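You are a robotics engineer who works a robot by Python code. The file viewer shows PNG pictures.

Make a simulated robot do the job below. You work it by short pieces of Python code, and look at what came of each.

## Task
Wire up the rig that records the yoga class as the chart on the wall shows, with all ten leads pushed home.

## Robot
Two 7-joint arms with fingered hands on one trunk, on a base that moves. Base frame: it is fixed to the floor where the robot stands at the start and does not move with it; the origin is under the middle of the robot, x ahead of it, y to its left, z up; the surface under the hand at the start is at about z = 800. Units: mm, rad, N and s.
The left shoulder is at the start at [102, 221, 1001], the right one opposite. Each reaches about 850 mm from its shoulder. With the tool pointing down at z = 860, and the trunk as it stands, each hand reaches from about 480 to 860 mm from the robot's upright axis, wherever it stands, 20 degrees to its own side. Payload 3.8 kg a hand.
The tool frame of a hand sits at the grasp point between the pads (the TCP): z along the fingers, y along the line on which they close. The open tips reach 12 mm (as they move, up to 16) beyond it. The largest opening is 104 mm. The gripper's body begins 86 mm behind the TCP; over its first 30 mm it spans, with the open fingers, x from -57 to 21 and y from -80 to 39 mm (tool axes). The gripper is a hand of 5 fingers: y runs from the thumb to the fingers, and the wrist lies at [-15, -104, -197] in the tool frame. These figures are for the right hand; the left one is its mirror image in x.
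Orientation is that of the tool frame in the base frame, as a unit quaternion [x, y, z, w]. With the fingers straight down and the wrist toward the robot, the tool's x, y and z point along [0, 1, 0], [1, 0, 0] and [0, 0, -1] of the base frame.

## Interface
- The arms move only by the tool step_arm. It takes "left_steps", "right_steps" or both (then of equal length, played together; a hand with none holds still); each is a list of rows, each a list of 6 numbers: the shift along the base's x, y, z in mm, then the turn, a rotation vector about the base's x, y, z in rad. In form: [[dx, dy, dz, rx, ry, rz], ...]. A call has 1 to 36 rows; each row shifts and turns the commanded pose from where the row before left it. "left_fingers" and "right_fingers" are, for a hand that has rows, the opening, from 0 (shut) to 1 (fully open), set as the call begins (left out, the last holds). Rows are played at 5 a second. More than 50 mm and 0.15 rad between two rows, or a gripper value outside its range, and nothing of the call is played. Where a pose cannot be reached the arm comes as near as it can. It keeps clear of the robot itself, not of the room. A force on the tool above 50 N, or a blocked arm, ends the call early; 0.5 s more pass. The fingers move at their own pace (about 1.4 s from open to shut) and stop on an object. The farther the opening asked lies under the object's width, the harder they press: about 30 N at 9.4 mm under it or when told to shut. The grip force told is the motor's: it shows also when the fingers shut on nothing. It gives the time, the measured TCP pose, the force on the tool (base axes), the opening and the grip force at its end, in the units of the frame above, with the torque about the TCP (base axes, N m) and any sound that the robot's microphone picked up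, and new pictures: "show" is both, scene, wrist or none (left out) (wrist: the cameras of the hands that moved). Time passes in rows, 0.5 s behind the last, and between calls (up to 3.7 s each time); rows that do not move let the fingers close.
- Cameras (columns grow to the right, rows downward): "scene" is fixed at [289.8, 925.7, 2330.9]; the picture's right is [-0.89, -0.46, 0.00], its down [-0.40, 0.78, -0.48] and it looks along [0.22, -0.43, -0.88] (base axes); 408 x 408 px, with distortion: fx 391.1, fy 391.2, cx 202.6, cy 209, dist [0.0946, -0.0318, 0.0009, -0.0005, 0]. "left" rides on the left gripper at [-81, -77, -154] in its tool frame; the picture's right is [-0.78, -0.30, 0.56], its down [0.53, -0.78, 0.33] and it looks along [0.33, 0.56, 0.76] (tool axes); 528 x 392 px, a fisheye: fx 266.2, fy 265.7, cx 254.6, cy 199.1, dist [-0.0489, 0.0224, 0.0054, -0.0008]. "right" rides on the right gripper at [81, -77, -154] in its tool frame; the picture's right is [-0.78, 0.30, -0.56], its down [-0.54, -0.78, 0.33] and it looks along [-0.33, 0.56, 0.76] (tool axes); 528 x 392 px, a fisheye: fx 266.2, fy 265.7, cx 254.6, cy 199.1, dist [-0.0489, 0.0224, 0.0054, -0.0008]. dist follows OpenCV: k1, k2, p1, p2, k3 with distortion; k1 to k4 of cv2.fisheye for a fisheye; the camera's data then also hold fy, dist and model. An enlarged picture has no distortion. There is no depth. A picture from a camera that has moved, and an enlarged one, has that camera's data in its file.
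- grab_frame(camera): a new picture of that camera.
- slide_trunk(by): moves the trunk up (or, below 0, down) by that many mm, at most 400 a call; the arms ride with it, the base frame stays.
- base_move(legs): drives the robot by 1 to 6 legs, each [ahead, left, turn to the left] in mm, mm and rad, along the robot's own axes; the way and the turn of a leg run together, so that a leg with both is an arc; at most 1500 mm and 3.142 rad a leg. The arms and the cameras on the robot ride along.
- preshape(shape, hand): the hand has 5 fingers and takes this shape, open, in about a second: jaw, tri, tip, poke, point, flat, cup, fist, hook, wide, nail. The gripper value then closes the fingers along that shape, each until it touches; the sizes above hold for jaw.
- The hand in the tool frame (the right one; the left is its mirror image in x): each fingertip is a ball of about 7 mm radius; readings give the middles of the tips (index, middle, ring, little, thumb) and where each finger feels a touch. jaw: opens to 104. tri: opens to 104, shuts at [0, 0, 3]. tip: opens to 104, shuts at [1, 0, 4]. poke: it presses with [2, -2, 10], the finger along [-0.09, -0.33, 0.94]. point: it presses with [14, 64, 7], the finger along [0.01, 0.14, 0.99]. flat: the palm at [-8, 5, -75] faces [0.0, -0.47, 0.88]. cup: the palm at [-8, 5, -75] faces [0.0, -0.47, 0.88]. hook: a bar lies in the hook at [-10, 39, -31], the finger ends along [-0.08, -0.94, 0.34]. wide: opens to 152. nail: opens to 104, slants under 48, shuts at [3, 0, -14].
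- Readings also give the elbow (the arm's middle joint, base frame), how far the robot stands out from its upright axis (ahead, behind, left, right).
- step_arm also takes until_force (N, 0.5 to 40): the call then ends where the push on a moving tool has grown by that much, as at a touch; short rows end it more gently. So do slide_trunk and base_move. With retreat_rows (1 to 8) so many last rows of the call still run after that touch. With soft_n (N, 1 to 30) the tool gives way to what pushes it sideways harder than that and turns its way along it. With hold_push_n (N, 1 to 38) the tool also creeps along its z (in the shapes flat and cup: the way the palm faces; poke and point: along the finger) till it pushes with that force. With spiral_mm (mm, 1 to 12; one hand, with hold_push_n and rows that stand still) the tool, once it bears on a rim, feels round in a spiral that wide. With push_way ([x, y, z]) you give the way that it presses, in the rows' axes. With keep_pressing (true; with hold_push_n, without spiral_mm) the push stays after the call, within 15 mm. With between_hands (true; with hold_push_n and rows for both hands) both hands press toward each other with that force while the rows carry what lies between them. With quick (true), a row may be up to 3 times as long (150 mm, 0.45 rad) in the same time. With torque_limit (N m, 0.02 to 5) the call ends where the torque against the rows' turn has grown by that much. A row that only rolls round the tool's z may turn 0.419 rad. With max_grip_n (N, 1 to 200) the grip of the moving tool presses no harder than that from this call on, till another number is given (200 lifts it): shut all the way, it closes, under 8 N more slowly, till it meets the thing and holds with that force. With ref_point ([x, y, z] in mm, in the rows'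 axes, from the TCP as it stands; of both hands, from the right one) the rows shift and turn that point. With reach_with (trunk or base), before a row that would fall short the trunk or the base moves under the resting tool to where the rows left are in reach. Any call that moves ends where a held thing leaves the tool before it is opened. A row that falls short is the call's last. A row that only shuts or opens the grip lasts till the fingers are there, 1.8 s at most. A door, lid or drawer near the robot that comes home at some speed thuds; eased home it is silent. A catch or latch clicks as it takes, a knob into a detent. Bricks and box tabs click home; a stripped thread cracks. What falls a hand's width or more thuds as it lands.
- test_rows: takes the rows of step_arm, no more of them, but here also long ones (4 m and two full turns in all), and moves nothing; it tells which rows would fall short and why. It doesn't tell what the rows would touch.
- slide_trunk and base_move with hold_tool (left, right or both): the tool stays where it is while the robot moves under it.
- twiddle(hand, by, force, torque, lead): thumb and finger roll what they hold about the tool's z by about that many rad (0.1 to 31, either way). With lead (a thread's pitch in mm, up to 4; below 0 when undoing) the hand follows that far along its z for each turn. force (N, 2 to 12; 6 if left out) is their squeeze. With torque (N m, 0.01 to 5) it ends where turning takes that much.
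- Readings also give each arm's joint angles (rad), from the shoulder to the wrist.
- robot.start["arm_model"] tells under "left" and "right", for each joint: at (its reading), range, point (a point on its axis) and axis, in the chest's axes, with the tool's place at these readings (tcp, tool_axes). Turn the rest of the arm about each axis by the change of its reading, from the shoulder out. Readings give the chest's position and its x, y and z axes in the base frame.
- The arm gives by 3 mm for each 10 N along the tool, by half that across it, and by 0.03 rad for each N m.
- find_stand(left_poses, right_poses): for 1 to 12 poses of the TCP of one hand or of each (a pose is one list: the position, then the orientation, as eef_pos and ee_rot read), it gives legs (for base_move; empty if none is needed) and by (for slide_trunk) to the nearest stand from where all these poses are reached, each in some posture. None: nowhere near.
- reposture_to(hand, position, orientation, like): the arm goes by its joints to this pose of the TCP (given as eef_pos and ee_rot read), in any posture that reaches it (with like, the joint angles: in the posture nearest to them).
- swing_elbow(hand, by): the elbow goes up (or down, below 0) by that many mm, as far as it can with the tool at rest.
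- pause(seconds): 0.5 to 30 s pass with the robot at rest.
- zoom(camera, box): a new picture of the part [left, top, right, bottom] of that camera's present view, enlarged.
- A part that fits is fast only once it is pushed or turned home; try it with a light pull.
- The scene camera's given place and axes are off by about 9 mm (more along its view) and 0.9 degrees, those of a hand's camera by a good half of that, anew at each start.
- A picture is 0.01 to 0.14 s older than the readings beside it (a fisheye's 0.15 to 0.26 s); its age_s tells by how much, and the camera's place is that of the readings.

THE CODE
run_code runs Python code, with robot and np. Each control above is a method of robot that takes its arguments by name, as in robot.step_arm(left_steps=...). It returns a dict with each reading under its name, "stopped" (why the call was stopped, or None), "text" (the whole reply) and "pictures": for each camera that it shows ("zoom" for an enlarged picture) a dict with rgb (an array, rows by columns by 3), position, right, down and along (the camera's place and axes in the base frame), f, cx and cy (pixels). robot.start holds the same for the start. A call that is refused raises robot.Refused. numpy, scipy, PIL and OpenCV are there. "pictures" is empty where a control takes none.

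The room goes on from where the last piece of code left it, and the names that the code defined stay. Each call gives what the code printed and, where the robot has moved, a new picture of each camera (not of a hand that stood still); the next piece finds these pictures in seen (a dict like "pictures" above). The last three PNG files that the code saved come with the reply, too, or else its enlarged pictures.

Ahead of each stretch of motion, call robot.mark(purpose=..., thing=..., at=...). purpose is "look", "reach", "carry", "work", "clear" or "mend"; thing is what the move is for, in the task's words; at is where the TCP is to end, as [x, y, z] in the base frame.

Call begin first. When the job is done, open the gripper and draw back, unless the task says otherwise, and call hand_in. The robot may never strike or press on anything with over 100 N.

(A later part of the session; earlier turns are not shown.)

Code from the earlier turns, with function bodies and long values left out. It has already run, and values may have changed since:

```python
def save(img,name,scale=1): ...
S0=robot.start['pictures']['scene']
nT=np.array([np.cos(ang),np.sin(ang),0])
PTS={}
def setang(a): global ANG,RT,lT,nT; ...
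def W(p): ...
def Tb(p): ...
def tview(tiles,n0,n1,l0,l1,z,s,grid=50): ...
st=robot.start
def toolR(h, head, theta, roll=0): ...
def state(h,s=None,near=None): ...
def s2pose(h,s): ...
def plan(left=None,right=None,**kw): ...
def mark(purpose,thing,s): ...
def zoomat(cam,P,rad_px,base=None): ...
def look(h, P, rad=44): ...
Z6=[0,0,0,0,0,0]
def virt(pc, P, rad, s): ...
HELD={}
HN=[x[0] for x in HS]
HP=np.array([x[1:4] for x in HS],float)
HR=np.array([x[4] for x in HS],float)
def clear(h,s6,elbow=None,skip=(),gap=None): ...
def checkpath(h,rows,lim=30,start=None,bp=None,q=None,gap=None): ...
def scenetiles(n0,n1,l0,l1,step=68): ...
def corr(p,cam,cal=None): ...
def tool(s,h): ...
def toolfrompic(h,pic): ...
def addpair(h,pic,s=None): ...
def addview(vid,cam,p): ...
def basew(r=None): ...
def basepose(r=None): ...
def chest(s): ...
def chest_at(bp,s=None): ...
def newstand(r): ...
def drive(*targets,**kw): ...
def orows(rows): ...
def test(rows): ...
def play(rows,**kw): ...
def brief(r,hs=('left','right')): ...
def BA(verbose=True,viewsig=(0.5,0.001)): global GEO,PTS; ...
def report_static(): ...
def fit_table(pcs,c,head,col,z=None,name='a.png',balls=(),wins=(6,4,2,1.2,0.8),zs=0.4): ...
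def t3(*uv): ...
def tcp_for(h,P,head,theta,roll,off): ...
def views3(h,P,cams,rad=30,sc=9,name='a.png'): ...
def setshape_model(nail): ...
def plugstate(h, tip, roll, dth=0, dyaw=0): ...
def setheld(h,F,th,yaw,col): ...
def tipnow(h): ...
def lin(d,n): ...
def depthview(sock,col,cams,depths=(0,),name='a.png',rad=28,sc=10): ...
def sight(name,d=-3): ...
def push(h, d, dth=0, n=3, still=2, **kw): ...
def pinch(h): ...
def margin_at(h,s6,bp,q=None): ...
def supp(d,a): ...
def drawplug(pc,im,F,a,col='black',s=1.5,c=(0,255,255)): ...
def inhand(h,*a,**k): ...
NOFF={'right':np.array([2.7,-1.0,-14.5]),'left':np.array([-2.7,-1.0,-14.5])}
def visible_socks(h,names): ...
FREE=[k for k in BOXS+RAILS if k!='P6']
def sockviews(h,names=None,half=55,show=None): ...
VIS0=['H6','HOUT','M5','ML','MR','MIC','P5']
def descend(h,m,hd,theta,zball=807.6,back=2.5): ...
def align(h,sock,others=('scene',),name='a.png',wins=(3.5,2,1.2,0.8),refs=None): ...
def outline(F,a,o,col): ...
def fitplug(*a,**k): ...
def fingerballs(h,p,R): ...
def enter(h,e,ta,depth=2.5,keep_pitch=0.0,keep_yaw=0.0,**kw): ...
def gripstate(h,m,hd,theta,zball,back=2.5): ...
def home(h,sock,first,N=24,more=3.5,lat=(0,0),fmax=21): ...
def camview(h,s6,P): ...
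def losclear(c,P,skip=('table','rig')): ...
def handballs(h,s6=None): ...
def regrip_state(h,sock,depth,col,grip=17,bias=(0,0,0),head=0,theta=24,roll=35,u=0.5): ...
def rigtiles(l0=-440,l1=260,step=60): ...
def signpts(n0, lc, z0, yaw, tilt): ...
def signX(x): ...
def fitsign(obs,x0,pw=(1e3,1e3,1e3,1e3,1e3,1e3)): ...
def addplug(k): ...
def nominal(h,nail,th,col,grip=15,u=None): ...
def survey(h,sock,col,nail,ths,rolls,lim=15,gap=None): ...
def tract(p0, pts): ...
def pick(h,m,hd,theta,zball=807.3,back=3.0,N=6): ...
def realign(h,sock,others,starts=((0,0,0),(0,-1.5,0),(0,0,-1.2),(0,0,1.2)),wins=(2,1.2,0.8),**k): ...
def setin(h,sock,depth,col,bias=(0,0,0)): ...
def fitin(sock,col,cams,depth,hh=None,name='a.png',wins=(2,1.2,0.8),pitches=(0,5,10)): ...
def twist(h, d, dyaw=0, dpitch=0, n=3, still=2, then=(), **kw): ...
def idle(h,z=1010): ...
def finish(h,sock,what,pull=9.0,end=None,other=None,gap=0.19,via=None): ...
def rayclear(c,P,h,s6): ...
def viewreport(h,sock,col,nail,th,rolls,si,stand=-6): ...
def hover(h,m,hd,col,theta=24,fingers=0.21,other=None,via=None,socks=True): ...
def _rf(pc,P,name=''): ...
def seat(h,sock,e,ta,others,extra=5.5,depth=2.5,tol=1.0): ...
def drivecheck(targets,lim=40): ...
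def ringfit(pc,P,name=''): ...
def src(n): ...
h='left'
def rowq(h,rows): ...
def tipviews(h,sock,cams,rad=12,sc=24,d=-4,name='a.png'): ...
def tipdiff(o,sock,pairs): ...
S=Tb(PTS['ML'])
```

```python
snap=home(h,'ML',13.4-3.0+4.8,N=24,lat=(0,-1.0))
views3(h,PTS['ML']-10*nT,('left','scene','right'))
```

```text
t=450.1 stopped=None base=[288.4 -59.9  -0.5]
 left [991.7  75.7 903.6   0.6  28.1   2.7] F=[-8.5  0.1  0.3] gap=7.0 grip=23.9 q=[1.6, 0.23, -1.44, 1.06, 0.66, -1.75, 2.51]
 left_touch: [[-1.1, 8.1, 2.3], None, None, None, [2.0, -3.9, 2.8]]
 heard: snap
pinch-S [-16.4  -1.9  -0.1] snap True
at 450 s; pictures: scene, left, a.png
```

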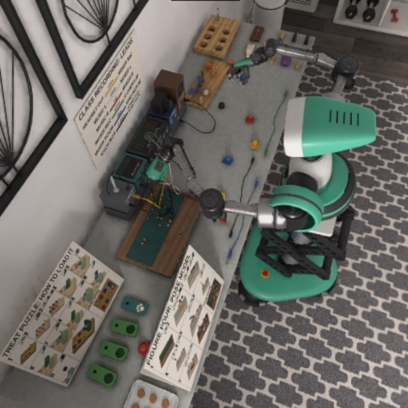

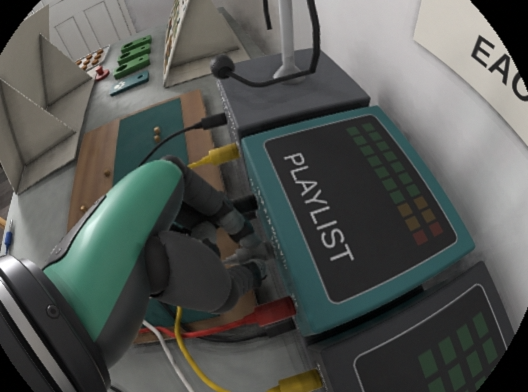

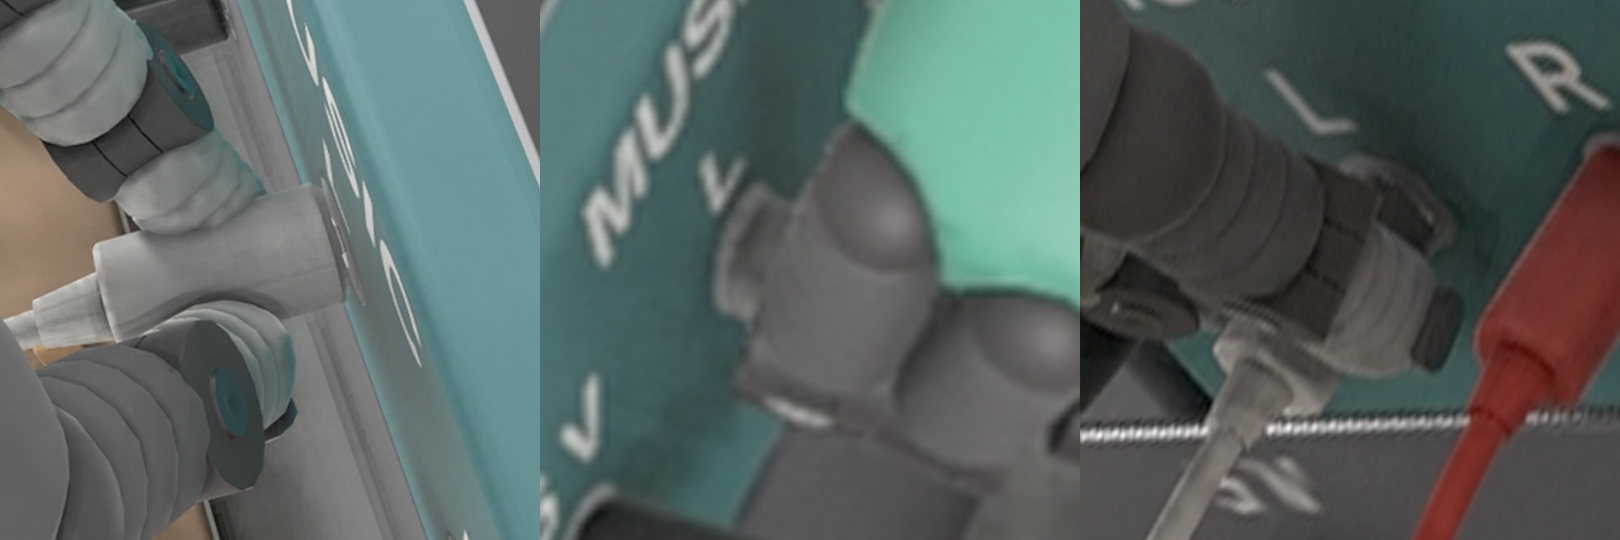

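```python
tiles=scenetiles(490,1030,-300,450)
im=tview(tiles,490,1030,-300,450,803,1.7)
save(im,'b.png')
setshape_model(True)
s_r=tcp_for('right',[612,122,807.3],163,24,0,NOFF['right']); s_k=tcp_for('right',[662,120,807.3],135,24,0,NOFF['right'])
for bn in (140,180,220):
    for bl in (50,120,200,280,360):
        bp=np.array([bn,bl,0.]); print(bn,bl,margin_at('right',s_r,bp),margin_at('right',s_k,bp)[0])
```

```text
140 50 (0.82, [1.42, 0.42, -1.52, 1.41, 1.91, -0.94, -0.38], [470.0, -260.0, 1020.0]) 0.89
140 120 (0.93, [1.28, 0.59, -1.33, 1.5, 1.83, -1.08, -0.44], [439.0, -237.0, 998.0]) 0.92
140 200 (0.86, [1.23, 0.77, -1.27, 1.55, 1.91, -1.15, -0.58], [409.0, -202.0, 1005.0]) 0.89
140 280 (0.79, [1.31, 0.94, -1.38, 1.53, 2.08, -1.18, -0.77], [385.0, -158.0, 1033.0]) 0.92
140 360 (0.71, [1.28, 1.05, -1.33, 1.44, 2.13, -1.3, -0.94], [361.0, -97.0, 1039.0]) 0.94
180 50 (0.9, [1.42, 0.5, -1.57, 1.6, 1.85, -0.87, -0.26], [502.0, -282.0, 1023.0]) 0.83
180 120 (0.82, [1.52, 0.69, -1.68, 1.69, 2.01, -0.84, -0.42], [482.0, -262.0, 1050.0]) 0.74
180 200 (0.78, [1.48, 0.9, -1.64, 1.74, 2.07, -0.94, -0.58], [443.0, -228.0, 1053.0]) 0.71
180 280 (0.8, [1.29, 1.06, -1.4, 1.72, 2.06, -1.11, -0.72], [399.0, -179.0, 1040.0]) 0.74
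180 360 (0.73, [1.09, 1.16, -1.15, 1.63, 2.07, -1.27, -0.88], [366.0, -115.0, 1033.0]) 0.84
220 50 (0.75, [1.56, 0.55, -1.76, 1.76, 1.88, -0.71, -0.17], [544.0, -296.0, 1054.0]) 0.67
220 120 (0.66, [1.65, 0.74, -1.87, 1.86, 2.05, -0.7, -0.37], [519.0, -275.0, 1079.0]) 0.58
220 200 (0.61, [1.62, 0.97, -1.83, 1.9, 2.1, -0.81, -0.56], [472.0, -243.0, 1078.0]) 0.55
220 280 (0.63, [1.57, 1.16, -1.78, 1.88, 2.17, -0.95, -0.75], [425.0, -195.0, 1079.0]) 0.58
220 360 (0.72, [1.05, 1.29, -1.17, 1.8, 2.1, -1.2, -0.87], [376.0, -131.0, 1049.0]) 0.68
at 450 s; pictures: b.png
```

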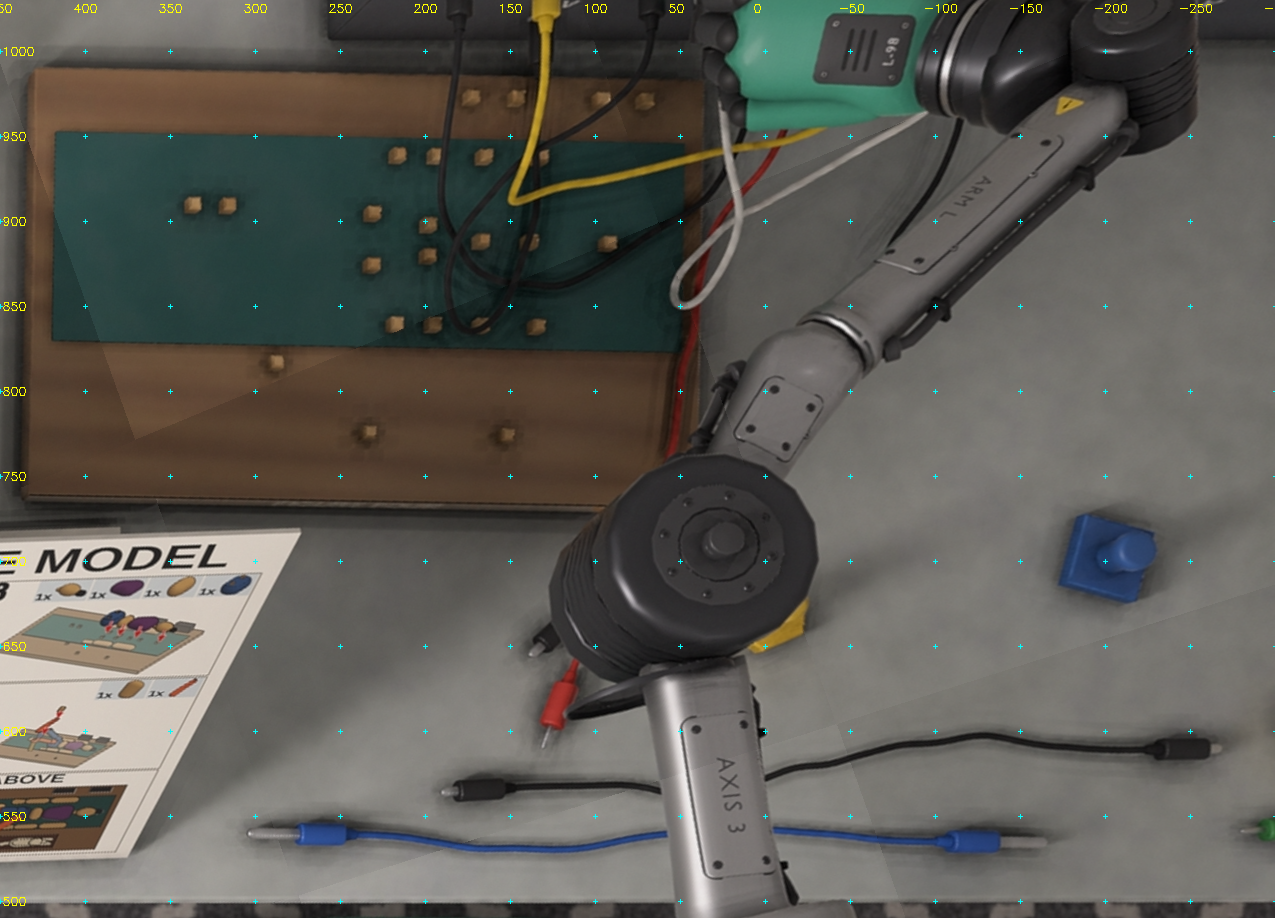

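```python
H0=HELD.get('right'); HELD['right']=nominal('right',True,24,'red')
s_i=plugstate('right',Tb(PTS['XR'])+[13.4,0,0],35); HELD['right']=H0
for bn in (250,270,290):
    for bl in (-60,-20,20,50):
        bp=np.array([bn,bl,0.]); print(bn,bl,margin_at('right',s_r,bp),margin_at('right',s_i,bp))
setshape_model(True)
print({k:v for k,v in clear('right',s_r,gap=25).items() if v[0]<40})
print([k for k in st.keys()])
print(st.get('stands out'), [l for l in st['text'].split('\n') if 'out' in l])
```

```text
250 -60 (0.64, [1.33, 0.24, -1.54, 1.63, 1.51, -0.84, 0.11], [582.0, -320.0, 993.0]) (0.38, [1.73, -0.02, -1.62, 0.51, 1.36, -1.29, 2.4], [607.0, -242.0, 1104.0])
250 -20 (0.78, [1.32, 0.37, -1.52, 1.73, 1.53, -0.85, 0.08], [573.0, -318.0, 993.0]) (0.53, [1.74, 0.13, -1.61, 0.68, 1.35, -1.29, 2.41], [609.0, -247.0, 1105.0])
250 20 (0.69, [1.57, 0.48, -1.79, 1.82, 1.77, -0.65, -0.0], [582.0, -309.0, 1055.0]) (0.63, [1.67, 0.24, -1.44, 0.78, 1.2, -1.35, 2.38], [606.0, -240.0, 1090.0])
250 50 (0.64, [1.69, 0.55, -1.92, 1.88, 1.91, -0.57, -0.11], [578.0, -298.0, 1083.0]) (0.66, [1.67, 0.32, -1.44, 0.82, 1.21, -1.34, 2.35], [602.0, -231.0, 1090.0])
270 -60 (0.66, [1.33, 0.26, -1.56, 1.7, 1.46, -0.82, 0.19], [601.0, -325.0, 993.0]) (0.49, [1.59, 0.09, -1.26, 0.79, 0.99, -1.44, 2.48], [627.0, -277.0, 1073.0])
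270 -20 (0.71, [1.59, 0.36, -1.82, 1.8, 1.68, -0.61, 0.15], [614.0, -315.0, 1057.0]) (0.54, [1.58, 0.21, -1.26, 0.89, 1.0, -1.45, 2.46], [624.0, -272.0, 1068.0])
270 20 (0.62, [1.7, 0.46, -1.94, 1.89, 1.81, -0.52, 0.05], [608.0, -304.0, 1086.0]) (0.56, [1.56, 0.32, -1.25, 0.97, 1.02, -1.45, 2.43], [619.0, -263.0, 1066.0])
270 50 (0.56, [1.7, 0.57, -1.94, 1.95, 1.83, -0.54, -0.02], [596.0, -302.0, 1085.0]) (0.57, [1.65, 0.41, -1.42, 1.0, 1.18, -1.38, 2.43], [614.0, -257.0, 1085.0])
290 -60 (0.67, [1.32, 0.27, -1.57, 1.76, 1.39, -0.82, 0.27], [619.0, -328.0, 990.0]) (0.45, [1.48, 0.14, -1.09, 0.97, 0.82, -1.55, 2.51], [641.0, -293.0, 1045.0])
290 -20 (0.64, [1.59, 0.37, -1.83, 1.87, 1.6, -0.59, 0.25], [633.0, -318.0, 1058.0]) (0.47, [1.54, 0.29, -1.25, 1.06, 0.99, -1.5, 2.53], [640.0, -294.0, 1060.0])
290 20 (0.55, [1.71, 0.47, -1.96, 1.96, 1.72, -0.5, 0.16], [628.0, -307.0, 1088.0]) (0.51, [1.53, 0.39, -1.24, 1.12, 1.01, -1.49, 2.5], [632.0, -283.0, 1059.0])
290 50 (0.5, [1.7, 0.58, -1.96, 2.02, 1.74, -0.52, 0.08], [614.0, -306.0, 1086.0]) (0.53, [1.53, 0.46, -1.24, 1.15, 1.03, -1.48, 2.46], [625.0, -273.0, 1059.0])
{'table': (0.4, 'tip'), 'kY1h': (37.5, 'flange')}
['stopped', 'text', 'time', 'left_eef_pos', 'left_ee_rot', 'left_force', 'left_mean force', 'left_torque', 'left_finger_gap', 'left_finger_force', 'left_shape', 'left_fingertips', 'left_touch', 'left_joint angles', 'left_elbow', 'right_eef_pos', 'right_ee_rot', 'right_force', 'right_mean force', 'right_torque', 'right_finger_gap', 'right_finger_force', 'right_shape', 'right_fingertips', 'right_joint angles', 'right_elbow', "left joints allow a turn about the tool's z of", 'trunk travel left (down, up)', 'robot x, y, heading', 'stands out', 'chest position', 'chest axes', 'heard', 'pictures']
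[713.0, 382.0, 349.0, 571.0] ["left joints allow a turn about the tool's z of: [3.84, -0.698]", 'stands out: [713.0, 382.0, 349.0, 571.0]']
at 450 s; pictures: none, as the robot has not moved
```

```python
def finish2(h,sock,what,pull=9.0,end=None,gap=0.19,via=None,lim=25,dry=False):
    s=state(h)
    if pull and not dry:
        mark('work',what+': light pull to check',s+[-4,0,0,0,0,0]); r=play({h+'_steps':lin([-pull,0,0],3)+[Z6]*2})
    s=state(h); R0=toolR(h,s[3],0,s[5]); u=-Tb(R0[:,2]); end=idle(h) if end is None else np.array(end,float)
    w1=s+np.r_[20*u+[-8,0,0],0,0,0]; w2=s+np.r_[60*u+[-50,0,25],0,0,0]; w2[3:]+=0.15*(end[3:]-s[3:])
    rows=plan(**{h:[w1,w2]+(via or [])+[end]}); rows={k:[Z6]+v for k,v in rows.items()}
    setshape_model(st[h+'_shape']=='nail'); checkpath(h,rows[h+'_steps'],gap=20,lim=lim)
    if not test(rows) or dry: return rows
    mark('clear',what,end); r=play(rows,**{h+'_fingers':gap})
    for L_ in (FREE,VIS0):
        if sock in L_: L_.remove(sock)
    addplug(sock); return None
x=finish2('left','ML','white plug in music L',end=[775,255,1015,-75,24,0],dry=True,lim=60)
```

```text
left rows 14 joint margin 0.09 {'rig': (8.2, 'ttip', 1), 'headset': (42.9, 'iPIP', 1), 'sign': (24.4, 'elbow', 7), 'pM5': (4.1, 'iDIP', 1), 'pMR': (1.1, 'tIP', 1), 'pP6': (57.8, 'ttip', 1), 'pMIC': (46.4, 't', 1), 'pHOUT': (55.1, 'iPIP', 1)}
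test [14] ['every row is in reach']
at 450 s; pictures: scene
```

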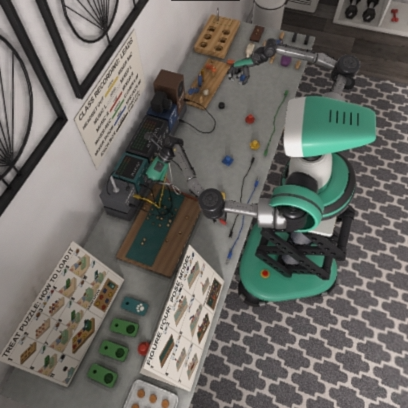

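```python
print(Tb(np.array(st['left_elbow'])))
rowq('left',x['left_steps'])
for end,via in (([800,215,1040,-60,24,0],None),([790,230,1080,-70,24,0],None),([820,230,1020,-55,24,0],None),([840,250,1030,-50,20,0],None)):
    x=finish2('left','ML','',end=end,via=via,dry=True,lim=90)
```

```text
[ 640.5  200.6 1069.3]
1 [992.  76. 904.   1.  28.   3.] e 0.0 m 0.23 [1.58, 0.23, -1.39, 1.07, 0.62, -1.77, 2.49] [ 643.  200. 1067.]
2 [987.  76. 915.   1.  28.   3.] e 0.0 m 0.19 [1.58, 0.25, -1.35, 1.11, 0.6, -1.81, 2.48] [ 643.  204. 1067.]
3 [971.  77. 949.  -1.  28.   3.] e 0.0 m 0.12 [1.62, 0.31, -1.33, 1.24, 0.63, -1.88, 2.46] [ 641.  223. 1079.]
4 [952.  78. 981.  -7.  28.   2.] e 0.0 m 0.10 [1.68, 0.41, -1.35, 1.42, 0.71, -1.9, 2.41] [ 635.  251. 1096.]
5 [928.  81. 993. -15.  27.   2.] e 0.0 m 0.14 [1.72, 0.53, -1.38, 1.6, 0.78, -1.87, 2.37] [ 623.  283. 1107.]
6 [905.  90. 999. -22.  27.   2.] e 0.0 m 0.20 [1.75, 0.65, -1.4, 1.77, 0.84, -1.81, 2.3] [ 606.  316. 1115.]
7 [ 883.  104. 1004.  -30.   26.    2.] e 0.0 m 0.27 [1.77, 0.79, -1.4, 1.91, 0.88, -1.74, 2.21] [ 582.  348. 1119.]
8 [ 863.  123. 1008.  -37.   26.    1.] e 0.0 m 0.36 [1.76, 0.94, -1.37, 2.03, 0.92, -1.65, 2.08] [ 553.  380. 1118.]
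9 [ 843.  145. 1011.  -45.   26.    1.] e 0.0 m 0.39 [1.73, 1.09, -1.32, 2.12, 0.97, -1.54, 1.93] [ 517.  407. 1114.]
10 [ 825.  170. 1013.  -52.   25.    1.] e 0.0 m 0.33 [1.68, 1.25, -1.25, 2.19, 1.04, -1.42, 1.74] [ 477.  430. 1112.]
11 [ 807.  197. 1014.  -60.   25.    1.] e 0.0 m 0.30 [1.63, 1.4, -1.19, 2.22, 1.15, -1.28, 1.53] [ 434.  446. 1112.]
12 [ 791.  225. 1015.  -67.   24.    0.] e 0.0 m 0.30 [1.57, 1.55, -1.13, 2.21, 1.3, -1.15, 1.27] [ 392.  454. 1117.]
13 [ 779.  248. 1015.  -73.   24.    0.] e 0.0 m 0.33 [1.52, 1.64, -1.1, 2.19, 1.44, -1.06, 1.06] [ 365.  456. 1122.]
14 [ 775.  255. 1015.  -75.   24.    0.] e 0.0 m 0.34 [1.48, 1.67, -1.07, 2.17, 1.5, -1.03, 0.98] [ 357.  456. 1125.]
left rows 12 joint margin 0.07 {'rig': (8.2, 'ttip', 1), 'headset': (42.9, 'iPIP', 1), 'board': (75.8, 'tip', 1), 'pegsR': (67.9, 'tip', 1), 'pegs': (80.9, 'tip', 1), 'sign': (27.8, 'elbow', 6), 'pM5': (4.1, 'iDIP', 1), 'pMR': (1.1, 'tIP', 1), 'pP5': (69.8, 'tip', 1), 'pP6': (57.8, 'ttip', 1), 'pMIC': (46.4, 't', 1), 'pHOUT': (55.1, 'iPIP', 1), 'pXL': (79.3, 'tMCP', 1)}
test [12] ['every row is in reach']
left rows 13 joint margin 0.08 {'rig': (8.2, 'ttip', 1), 'headset': (42.9, 'iPIP', 1), 'board': (75.8, 'tip', 1), 'pegsR': (67.9, 'tip', 1), 'pegs': (80.9, 'tip', 1), 'sign': (30.1, 'elbow', 6), 'pM5': (4.1, 'iDIP', 1), 'pMR': (1.1, 'tIP', 1), 'pP5': (69.8, 'tip', 1), 'pP6': (57.8, 'ttip', 1), 'pMIC': (46.4, 't', 1), 'pHOUT': (55.1, 'iPIP', 1), 'pXL': (79.3, 'tMCP', 1)}
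test [13] ['every row is in reach']
left rows 12 joint margin 0.06 {'rig': (8.2, 'ttip', 1), 'headset': (42.9, 'iPIP', 1), 'board': (75.8, 'tip', 1), 'pegsR': (67.9, 'tip', 1), 'pegs': (80.9, 'tip', 1), 'sign': (26.9, 'elbow', 7), 'pM5': (4.1, 'iDIP', 1), 'pMR': (1.1, 'tIP', 1), 'pP5': (69.8, 'tip', 1), 'pP6': (57.8, 'ttip', 1), 'pMIC': (46.4, 't', 1), 'pHOUT': (55.1, 'iPIP', 1), 'pXL': (79.3, 'tMCP', 1)}
test [12] ['every row is in reach']
left rows 11 joint margin 0.05 {'rig': (8.2, 'ttip', 1), 'headset': (42.9, 'iPIP', 1), 'board': (75.8, 'tip', 1), 'pegsR': (67.9, 'tip', 1), 'pegs': (80.9, 'tip', 1), 'sign': (28.1, 'elbow', 6), 'pM5': (4.1, 'iDIP', 1), 'pMR': (1.1, 'tIP', 1), 'pP5': (69.8, 'tip', 1), 'pP6': (57.8, 'ttip', 1), 'pMIC': (46.4, 't', 1), 'pHOUT': (55.1, 'iPIP', 1), 'pXL': (79.3, 'tMCP', 1)}
test [11] ['every row is in reach']
at 450 s; pictures: scene
```

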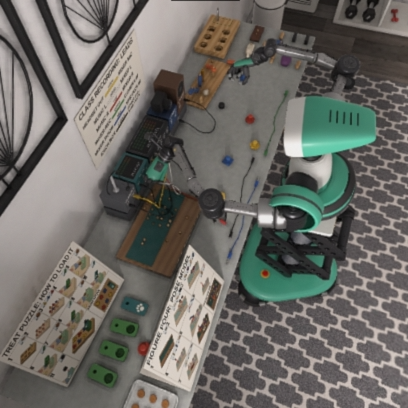

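```python
x=finish2('left','ML','white plug in music L',pull=7.0,gap=0.17,end=[780,250,1060,-73,24,0],lim=35)
print(x is None)
pc=corr(zoomat('scene',W([612,122,806]),30,S0),'scene')
mr,hdr=fit_table([pc],(612,122),163,'red',name='b.png')
views3('left',PTS['ML']-10*nT,('scene','left','right'))
```

```text
t=451.2 stopped=None base=[288.5 -59.9  -0.5]
 left [989.8  75.1 903.8   0.5  28.5   2.8] F=[ 2.4 -1.3  0.5] gap=6.8 grip=23.8 q=[1.6, 0.25, -1.43, 1.1, 0.65, -1.76, 2.52]
 left_touch: [[-0.9, 8.1, 2.7], None, None, None, [-0.8, -5.2, 2.1]]
left rows 14 joint margin 0.08 {'rig': (10.1, 'ttip', 1), 'sign': (26.7, 'elbow', 7), 'pM5': (4.7, 'iDIP', 1), 'pMR': (1.1, 'tIP', 1)}
test [14] ['every row is in reach']
t=455.3 stopped=None base=[288.3 -59.9  -0.5]
 left [ 779.1  252.1 1060.6  -73.1   24.1    0. ] F=[-0.   0.5 -0.5] gap=17.3 grip=0.0 q=[1.65, 1.6, -1.1, 2.13, 1.5, -1.18, 1.03]
True
fit score [23] sd [0.17, 0.24, 0.47] ang [0.6, 1.1] offs [ 0. -0.]
plug centre [615.1 122.7 806.3] heading 159.9 pitch 0.1
at 455 s; pictures: scene, left, b.png, a.png
```

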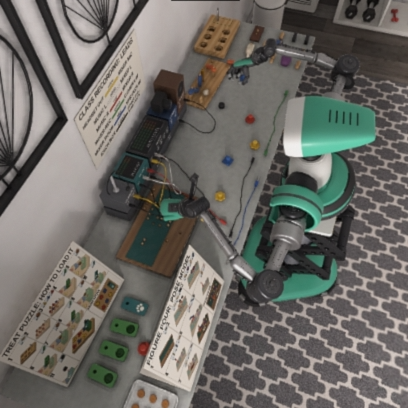

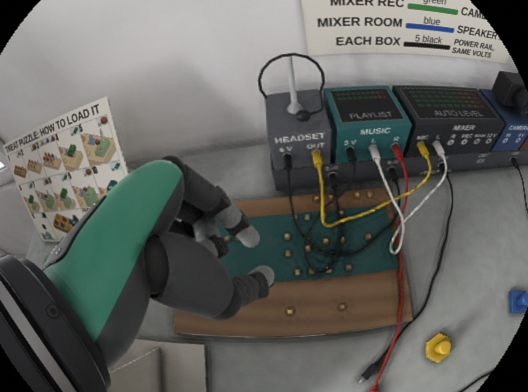

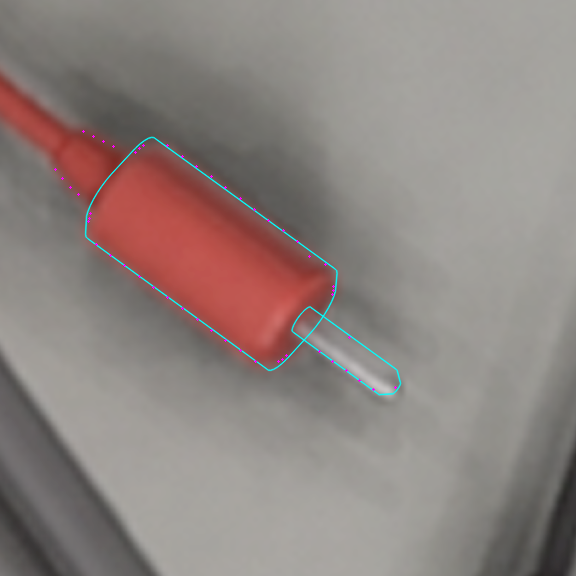

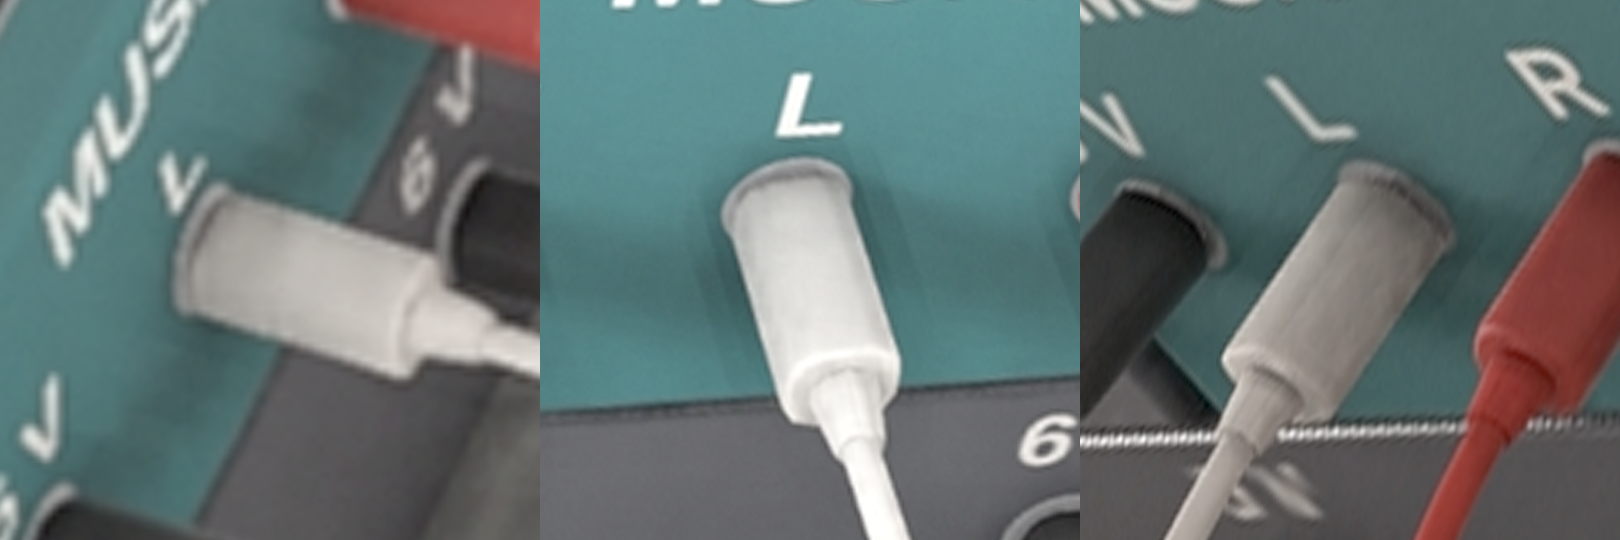

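```python
h='right'; setshape_model(True)
s=gripstate(h,mr,hdr,24,838)
via=[[700,-170,975,115,24,0],s+[10,-25,60,-6,0,0]]
rows=plan(right=via+[s]); checkpath(h,rows['right_steps'],gap=25,lim=40); rowq(h,rows['right_steps']); print(test(rows))
```

```text
right rows 19 joint margin 0.16 {'table': (31.1, 'tip', 19)}
1 [ 763. -466. 1014.   79.   24.   -0.] e 0.0 m 0.56 [1.42, 1.79, -1.05, 1.95, 1.8, -0.97, 0.5] [ 320. -569. 1137.]
2 [ 756. -427. 1012.   83.   24.   -0.] e 0.0 m 0.48 [1.39, 1.78, -1.03, 2.04, 1.8, -0.96, 0.51] [ 322. -570. 1137.]
3 [ 749. -389. 1008.   88.   24.   -0.] e 0.0 m 0.40 [1.37, 1.76, -1.0, 2.11, 1.8, -0.95, 0.54] [ 328. -570. 1137.]
4 [ 741. -350. 1004.   92.   24.   -0.] e 0.0 m 0.33 [1.34, 1.72, -0.97, 2.18, 1.78, -0.94, 0.56] [ 338. -571. 1134.]
5 [ 733. -312.  999.   97.   24.   -0.] e 0.0 m 0.28 [1.31, 1.67, -0.94, 2.24, 1.75, -0.94, 0.59] [ 353. -572. 1129.]
6 [ 724. -274.  993.  102.   24.   -0.] e 0.0 m 0.23 [1.28, 1.6, -0.9, 2.28, 1.71, -0.95, 0.63] [ 372. -572. 1120.]
7 [ 716. -236.  987.  106.   24.   -0.] e 0.0 m 0.20 [1.25, 1.5, -0.88, 2.32, 1.65, -0.98, 0.67] [ 397. -569. 1106.]
8 [ 707. -199.  980.  111.   24.   -0.] e 0.0 m 0.17 [1.22, 1.38, -0.86, 2.34, 1.59, -1.02, 0.7] [ 426. -562. 1088.]
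9 [ 698. -161.  973.  116.   24.    0.] e 0.0 m 0.16 [1.21, 1.25, -0.87, 2.35, 1.52, -1.06, 0.73] [ 457. -550. 1068.]
10 [ 688. -123.  966.  121.   24.    0.] e 0.0 m 0.17 [1.21, 1.11, -0.9, 2.34, 1.45, -1.11, 0.74] [ 489. -531. 1049.]
11 [679. -86. 958. 126.  24.   0.] e 0.0 m 0.19 [1.22, 0.97, -0.95, 2.32, 1.39, -1.14, 0.75] [ 518. -508. 1032.]
12 [669. -49. 950. 131.  24.   0.] e 0.0 m 0.23 [1.24, 0.84, -1.0, 2.28, 1.34, -1.16, 0.74] [ 544. -481. 1019.]
13 [659. -12. 940. 136.  24.  -0.] e 0.0 m 0.28 [1.25, 0.71, -1.06, 2.23, 1.3, -1.17, 0.72] [ 566. -452. 1007.]
14 [648.  24. 928. 141.  24.  -0.] e 0.0 m 0.35 [1.25, 0.59, -1.12, 2.16, 1.27, -1.17, 0.67] [ 584. -420.  998.]
15 [638.  58. 912. 147.  24.  -0.] e 0.0 m 0.43 [1.25, 0.47, -1.18, 2.08, 1.26, -1.15, 0.61] [ 596. -388.  989.]
16 [628.  90. 892. 152.  24.  -0.] e 0.0 m 0.53 [1.24, 0.36, -1.23, 1.98, 1.25, -1.13, 0.52] [ 603. -358.  979.]
17 [620. 112. 861. 157.  24.  -0.] e 0.0 m 0.62 [1.2, 0.29, -1.28, 1.89, 1.25, -1.09, 0.41] [ 601. -337.  966.]
18 [616. 121. 833. 159.  24.  -0.] e 0.0 m 0.66 [1.16, 0.26, -1.31, 1.83, 1.24, -1.06, 0.33] [ 596. -327.  954.]
19 [615. 124. 824. 160.  24.  -0.] e 0.0 m 0.65 [1.14, 0.24, -1.32, 1.81, 1.23, -1.05, 0.3] [ 593. -324.  948.]
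test [19] ['every row is in reach']
True
at 455 s; pictures: scene
```

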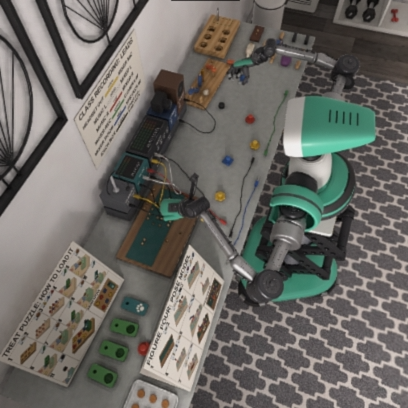

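```python
mark('reach','red lead, second plug',gripstate(h,mr,hdr,24,807.3))
m2,hd2=hover(h,mr,hdr,'red',via=via,socks=False)
print(Tb(np.array(st['right_elbow'])))
```

```text
right rows 19 joint margin 0.16 {}
test [19] ['every row is in reach']
t=459.3 stopped=None base=[288.3 -59.9  -0.5]
 right [614.7 121.7 822.1 159.9  24.    0.1] F=[-0.1 -0.2  0.5] gap=22.4 grip=0.0 q=[1.3, 0.28, -1.49, 1.8, 1.34, -0.9, 0.34]
fit score [34] sd [0.12, 0.19, 0.46] ang [0.4, 0.9] offs [ 0. -0.]
plug centre [616.1 121.3 806.4] heading 159.1 pitch -1.3
[ 614.8 -328.9  988.5]
at 459 s; pictures: scene, right, a.png
```

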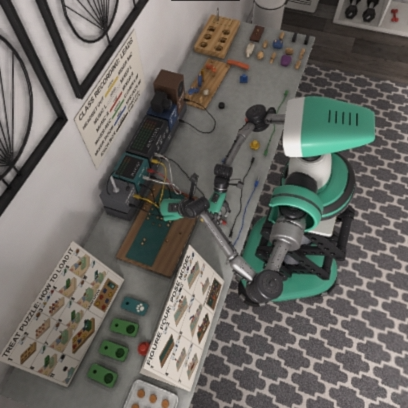

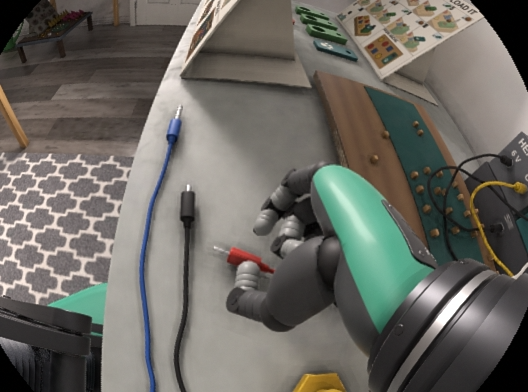

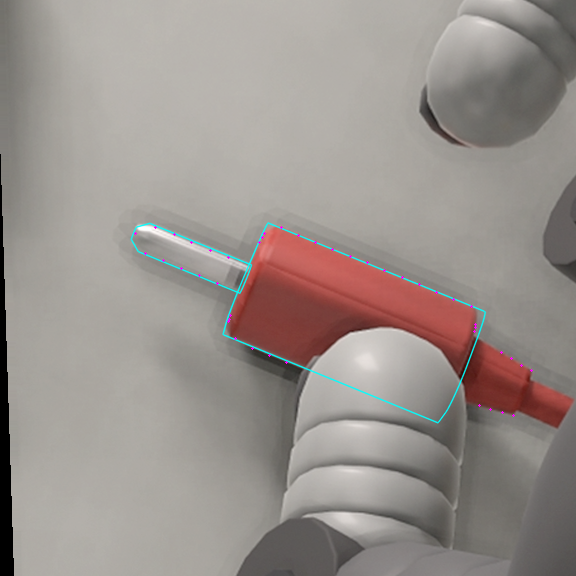

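```python
ok=pick(h,m2,hd2,24,zball=808.0,N=9,back=3.5); print(ok)
if ok: _=inhand(h,'red',('scene',))
```

```text
t=460.8 stopped=None base=[288.3 -59.9  -0.5]
 right [617.6 122.6 798.5 159.1  23.2  -0.6] F=[ 1.1 -0.5  6.1] gap=22.4 grip=0.1 q=[1.26, 0.28, -1.51, 1.78, 1.29, -0.85, 0.33]
 right_touch: [None, None, [-30.4, 18.7, -29.5], None, None]
pinch [620.3 120.9 812.7] want [616.1 121.3 806.4]
t=461.5 stopped=None base=[288.3 -59.9  -0.5]
 right [617.4 122.8 798.7 159.1  23.2  -0.5] F=[0.4 0.7 5.3] gap=22.4 grip=0.1 q=[1.27, 0.28, -1.51, 1.78, 1.29, -0.85, 0.33]
 right_touch: [None, None, [-32.3, 18.1, -28.6], None, None]
t=463.5 stopped=None base=[288.3 -59.9  -0.5]
 right [617.2 124.4 798.  159.2  23.6  -0.3] F=[0.7 0.6 4.5] gap=6.6 grip=9.0 q=[1.26, 0.27, -1.51, 1.77, 1.3, -0.86, 0.33]
 right_touch: [[3.3, 5.3, -9.0], None, None, None, [3.3, -8.8, -9.2]]
tips [3.2, 10.2, -13.8] [3.7, -14.5, -15.8] pinch [619.  121.3 812.9]
True
fit score [42, 42, 39, 39] sd [0.12, 0.3, 0.73] ang [0.3, 0.6] offs [-0.   0.  -0.4  1. ]
t 463.5 front in tool [17.6 -2.5 -3.4] theta 25.0 yaw 1.5 grip from front 17.6 axis off pinch [-1.8 -0.8  3.9] tip [591.8 130.9 808.6] axis [-0.924, 0.381, -0.025]
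at 464 s; pictures: scene, right, a.png
```

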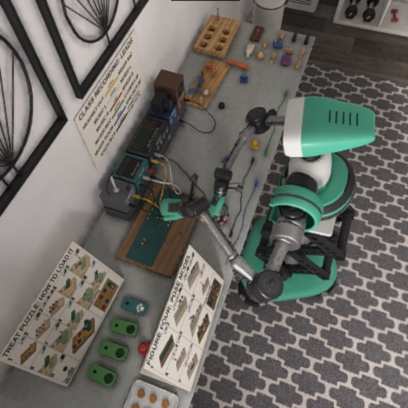

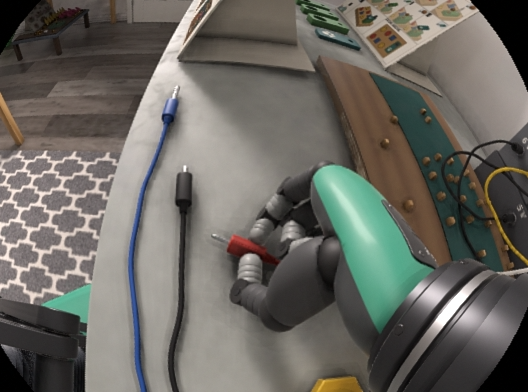

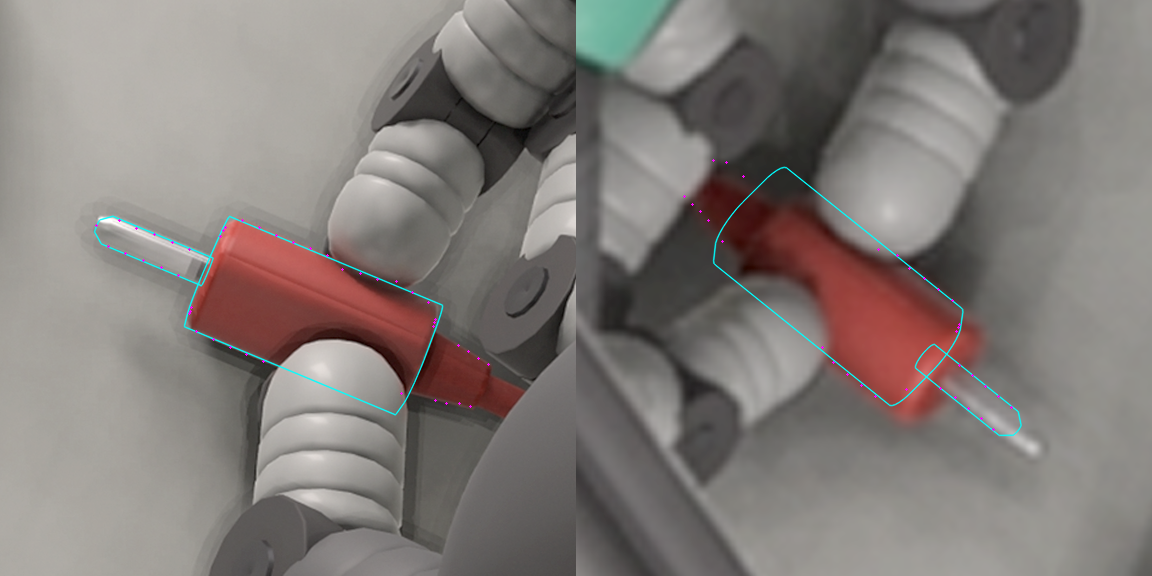

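```python
p,R=tool(st,h)
print('ring touch',Tb(p+R@np.array([-31,18.4,-29.])))
ft=np.array(st['right_fingertips']); print([Tb(p+R@f_).round(1).tolist() for f_ in ft])
for nm in HN[:18]: print(nm,Tb(p+R@HP[HN.index(nm)]).round(1),HR[HN.index(nm)],end=' | ')
pc=corr(zoomat('scene',W([645,120,806]),30,S0),'scene'); pl=corr(look('left',W([645,120,806]),40),'left')
ims=[]
for q in (pc,pl):
    vp=virt(q,W([640,120,808]),55,5.5); ims.append((255*(vp['rgb']/255.)**0.7).astype(np.uint8))
save(np.hstack(ims),'a.png')
```

```text
ring touch [661.2 127.3 812.2]
[[623.3, 132.9, 812.0], [643.9, 109.7, 845.3], [660.2, 101.7, 845.6], [671.1, 96.7, 845.2], [614.8, 109.7, 813.9]]
tip [624.  133.5 812.5] 7.0 | iDIP [630.  149.4 817.6] 8.5 | iPIP [642.  157.5 839.1] 9.5 | i [643.4 144.1 850.5] 10.0 | iMCP [648.  137.9 872.8] 13.0 | mPIP [648.9 145.4 821.2] 10.0 | mDIP [639.7 117.8 823.8] 9.0 | mMCP [664.2 131.8 867.4] 13.0 | m [655.9 139.4 843.6] 10.0 | rPIP [663.3 133.5 816.7] 10.0 | rDIP [653.8 110.3 820.2] 9.0 | rMCP [679.6 123.8 862. ] 13.0 | lPIP [680.9 116.1 821. ] 9.0 | lDIP [671.9  96.  828. ] 8.0 | lMCP [694.  110.9 860.7] 13.0 | ttip [616.7 110.6 812.9] 7.5 | tIP [609.8  88.6 816. ] 10.0 | t [613.   78.7 830.6] 11.0 |
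at 464 s; pictures: a.png
```

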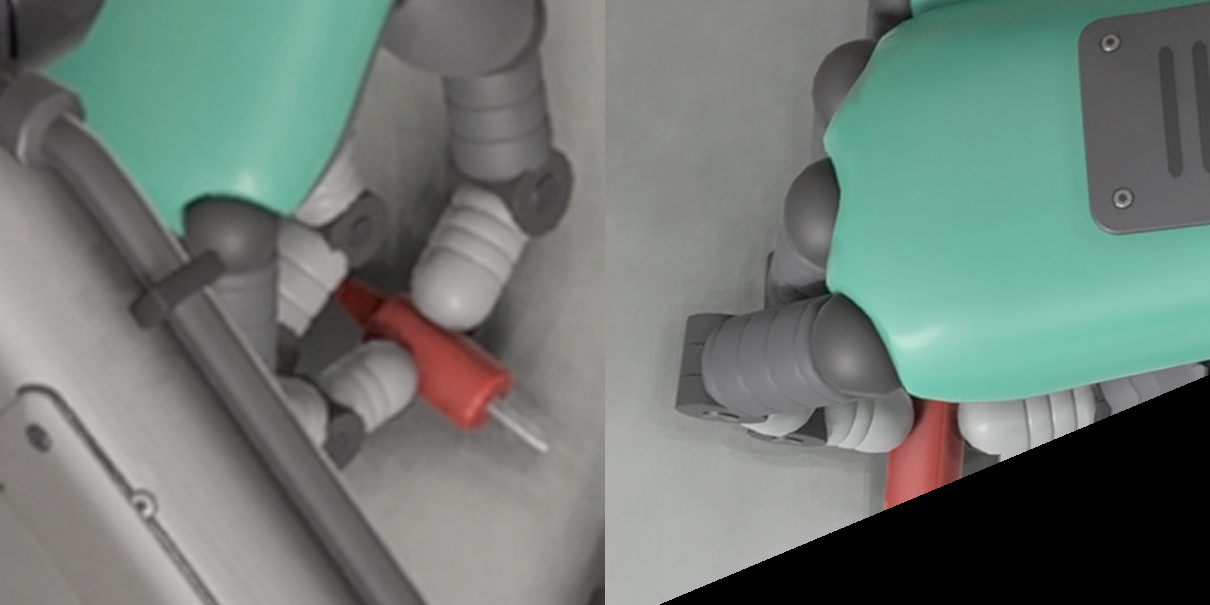

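```python
setshape_model(True)
for th in (24,28,31,34):
  for ro in (0,-4):
    s=tcp_for(h,[619.3,121,807.3],159.1,th,ro,NOFF[h]); p_,R_=s2pose(h,s); X=(p_+HP@R_.T)@RT
    print(th,ro,{nm:round(float(X[i,2]-HR[i]),1) for i,nm in enumerate(HN) if X[i,2]-HR[i]<813})
H0=HELD[h]
for th in (28,31,34):
    HELD[h]=nominal(h,True,th,'red',grip=17)
    for dep in (-11,13.4):
        s_i=plugstate(h,Tb(PTS['XR'])+[dep,0,0],35); print(th,dep,margin_at(h,s_i,basepose()),{k:v for k,v in clear(h,s_i).items() if v[0]<15})
HELD[h]=H0
```

```text
24 0 {'tip': 800.4, 'iDIP': 803.8, 'mPIP': 805.9, 'mDIP': 809.6, 'rPIP': 801.3, 'rDIP': 805.9, 'lPIP': 806.5, 'ttip': 800.4, 'tIP': 801.1}
24 -4 {'tip': 801.3, 'iDIP': 805.9, 'mPIP': 808.1, 'mDIP': 809.8, 'rPIP': 803.1, 'rDIP': 805.9, 'lPIP': 807.6, 'ttip': 799.6, 'tIP': 798.7, 't': 811.7}
28 0 {'tip': 800.4, 'iDIP': 803.9, 'mPIP': 804.6, 'mDIP': 808.2, 'rPIP': 798.8, 'rDIP': 803.3, 'lPIP': 802.3, 'lDIP': 810.5, 'ttip': 800.4, 'tIP': 800.9}
28 -4 {'tip': 801.3, 'iDIP': 805.9, 'mPIP': 806.8, 'mDIP': 808.4, 'rPIP': 800.6, 'rDIP': 803.4, 'lPIP': 803.4, 'lDIP': 810.0, 'ttip': 799.5, 'tIP': 798.5, 't': 811.0}
31 0 {'tip': 800.5, 'iDIP': 803.8, 'mPIP': 803.5, 'mDIP': 807.1, 'rPIP': 796.8, 'rDIP': 801.4, 'lPIP': 799.2, 'lDIP': 807.4, 'ttip': 800.3, 'tIP': 800.8}
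31 -4 {'tip': 801.3, 'iDIP': 805.9, 'mPIP': 805.7, 'mDIP': 807.3, 'rPIP': 798.6, 'rDIP': 801.5, 'lPIP': 800.3, 'lDIP': 807.0, 'ttip': 799.5, 'tIP': 798.3, 't': 810.5}
34 0 {'tip': 800.5, 'iDIP': 803.8, 'mPIP': 802.5, 'mDIP': 806.0, 'rPIP': 794.9, 'rDIP': 799.5, 'lPIP': 796.1, 'lDIP': 804.3, 'ttip': 800.2, 'tIP': 800.6, 't': 812.9}
34 -4 {'tip': 801.3, 'iDIP': 805.8, 'mPIP': 804.7, 'mDIP': 806.2, 'rPIP': 796.7, 'rDIP': 799.6, 'lPIP': 797.2, 'lDIP': 803.8, 'ttip': 799.4, 'tIP': 798.2, 't': 809.9}
28 -11 (0.35, [1.41, 0.21, -1.08, 1.2, 0.75, -1.6, 2.65], [631.0, -317.0, 1025.0]) {'pXL': (10.7, 'tIP')}
28 13.4 (0.41, [1.46, 0.15, -1.09, 1.03, 0.76, -1.54, 2.59], [636.0, -298.0, 1036.0]) {'rig': (8.8, 'iDIP'), 'pXL': (9.3, 'tIP')}
31 -11 (0.36, [1.3, 0.17, -0.94, 1.24, 0.56, -1.65, 2.63], [623.0, -306.0, 998.0]) {'pXL': (10.6, 'tIP')}
31 13.4 (0.42, [1.35, 0.11, -0.94, 1.08, 0.56, -1.59, 2.58], [629.0, -290.0, 1012.0]) {'rig': (9.0, 'iDIP'), 'pXL': (9.2, 'tIP')}
34 -11 (0.32, [1.2, 0.11, -0.8, 1.28, 0.37, -1.68, 2.59], [612.0, -291.0, 973.0]) {'pXL': (10.5, 'tIP')}
34 13.4 (0.39, [1.26, 0.06, -0.79, 1.12, 0.37, -1.61, 2.55], [620.0, -277.0, 989.0]) {'rig': (9.3, 'iDIP'), 'pXL': (9.0, 'tIP')}
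at 464 s; pictures: none, as the robot has not moved
```

```python
d=np.array([-13.6,-35.5,0.3]); s=state(h,near=160)
print({k:v for k,v in clear(h,s+np.r_[d+[0,0,-6],0,0,0],gap=22).items() if v[0]<40})
mark('mend','red lead, second plug: slide clear of the black plug and grip lower',s+np.r_[d+[0,0,-6],0,0,0])
r=play({'right_steps':lin(d*0.2,1)+lin(d*0.6,2)+lin(d*0.2,1)+[Z6]})
r=play({'right_steps':[Z6]*2+lin([0,0,-4.5],2)+[Z6]*2},right_fingers=0.2)
print(pinch(h))
pc=look(h,W([603,87,806.3]),44); p,R=tool(st,h)
m2,hd2=fit_table([corr(pc,h)],(602.5,86.5),159,'red',balls=fingerballs(h,p,R))
```

```text
{'table': (-0.3, 'ttip'), 'kY1': (27.0, 'lDIP'), 'kY1h': (26.9, 'palm')}
t=465.1 stopped=None base=[288.3 -59.9  -0.5]
 right [603.   89.1 798.1 159.2  23.6  -0.4] F=[0.3 2.8 3.7] gap=6.6 grip=8.5 q=[1.25, 0.4, -1.51, 1.91, 1.27, -0.85, 0.34]
 right_touch: [[3.4, 4.0, -8.8], None, [-30.9, 9.1, -36.0], None, [3.0, -9.5, -10.3]]
t=467.6 stopped=None base=[288.3 -59.9  -0.5]
 right [604.2  89.2 797.3 159.2  22.8  -0.6] F=[ 0.4 -0.7 11.3] gap=20.6 grip=0.0 q=[1.25, 0.4, -1.52, 1.91, 1.26, -0.85, 0.35]
 right_touch: [None, None, [-31.7, 13.5, -29.2], None, None]
[607.7  87.3 810.7]
fit score [39] sd [0.11, 0.18, 0.38] ang [0.5, 0.9] offs [ 0. -0.]
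plug centre [604.9  84.8 806.6] heading 165.7 pitch 0.2
at 468 s; pictures: scene, right, a.png
```

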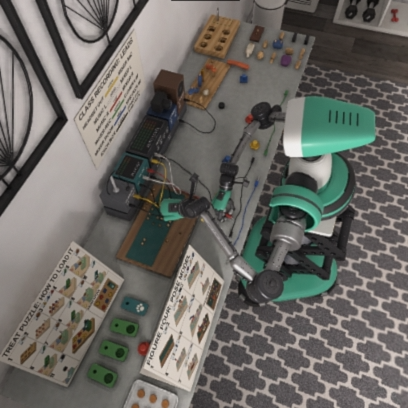

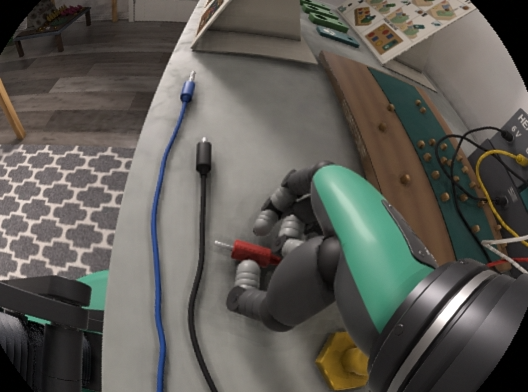

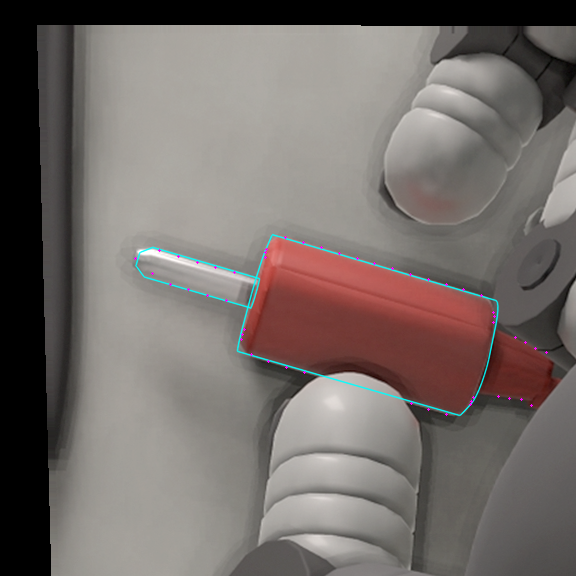

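```python
p,R=tool(st,h); print('ring touch',Tb(p+R@np.array([-31.7,13.5,-29.2])))
P=W([645,95,808])
pc=corr(zoomat('scene',P,30,S0),'scene'); pl=corr(look('left',P,50),'left'); pr=corr(look('right',P,100),'right')
ims=[]
for q in (pc,pl,pr):
    vp=virt(q,P,70,4.2); ims.append((255*(vp['rgb']/255.)**0.6).astype(np.uint8))
save(np.hstack(ims),'a.png')
```

```text
ring touch [646.9  87.2 812.1]
at 468 s; pictures: a.png
```

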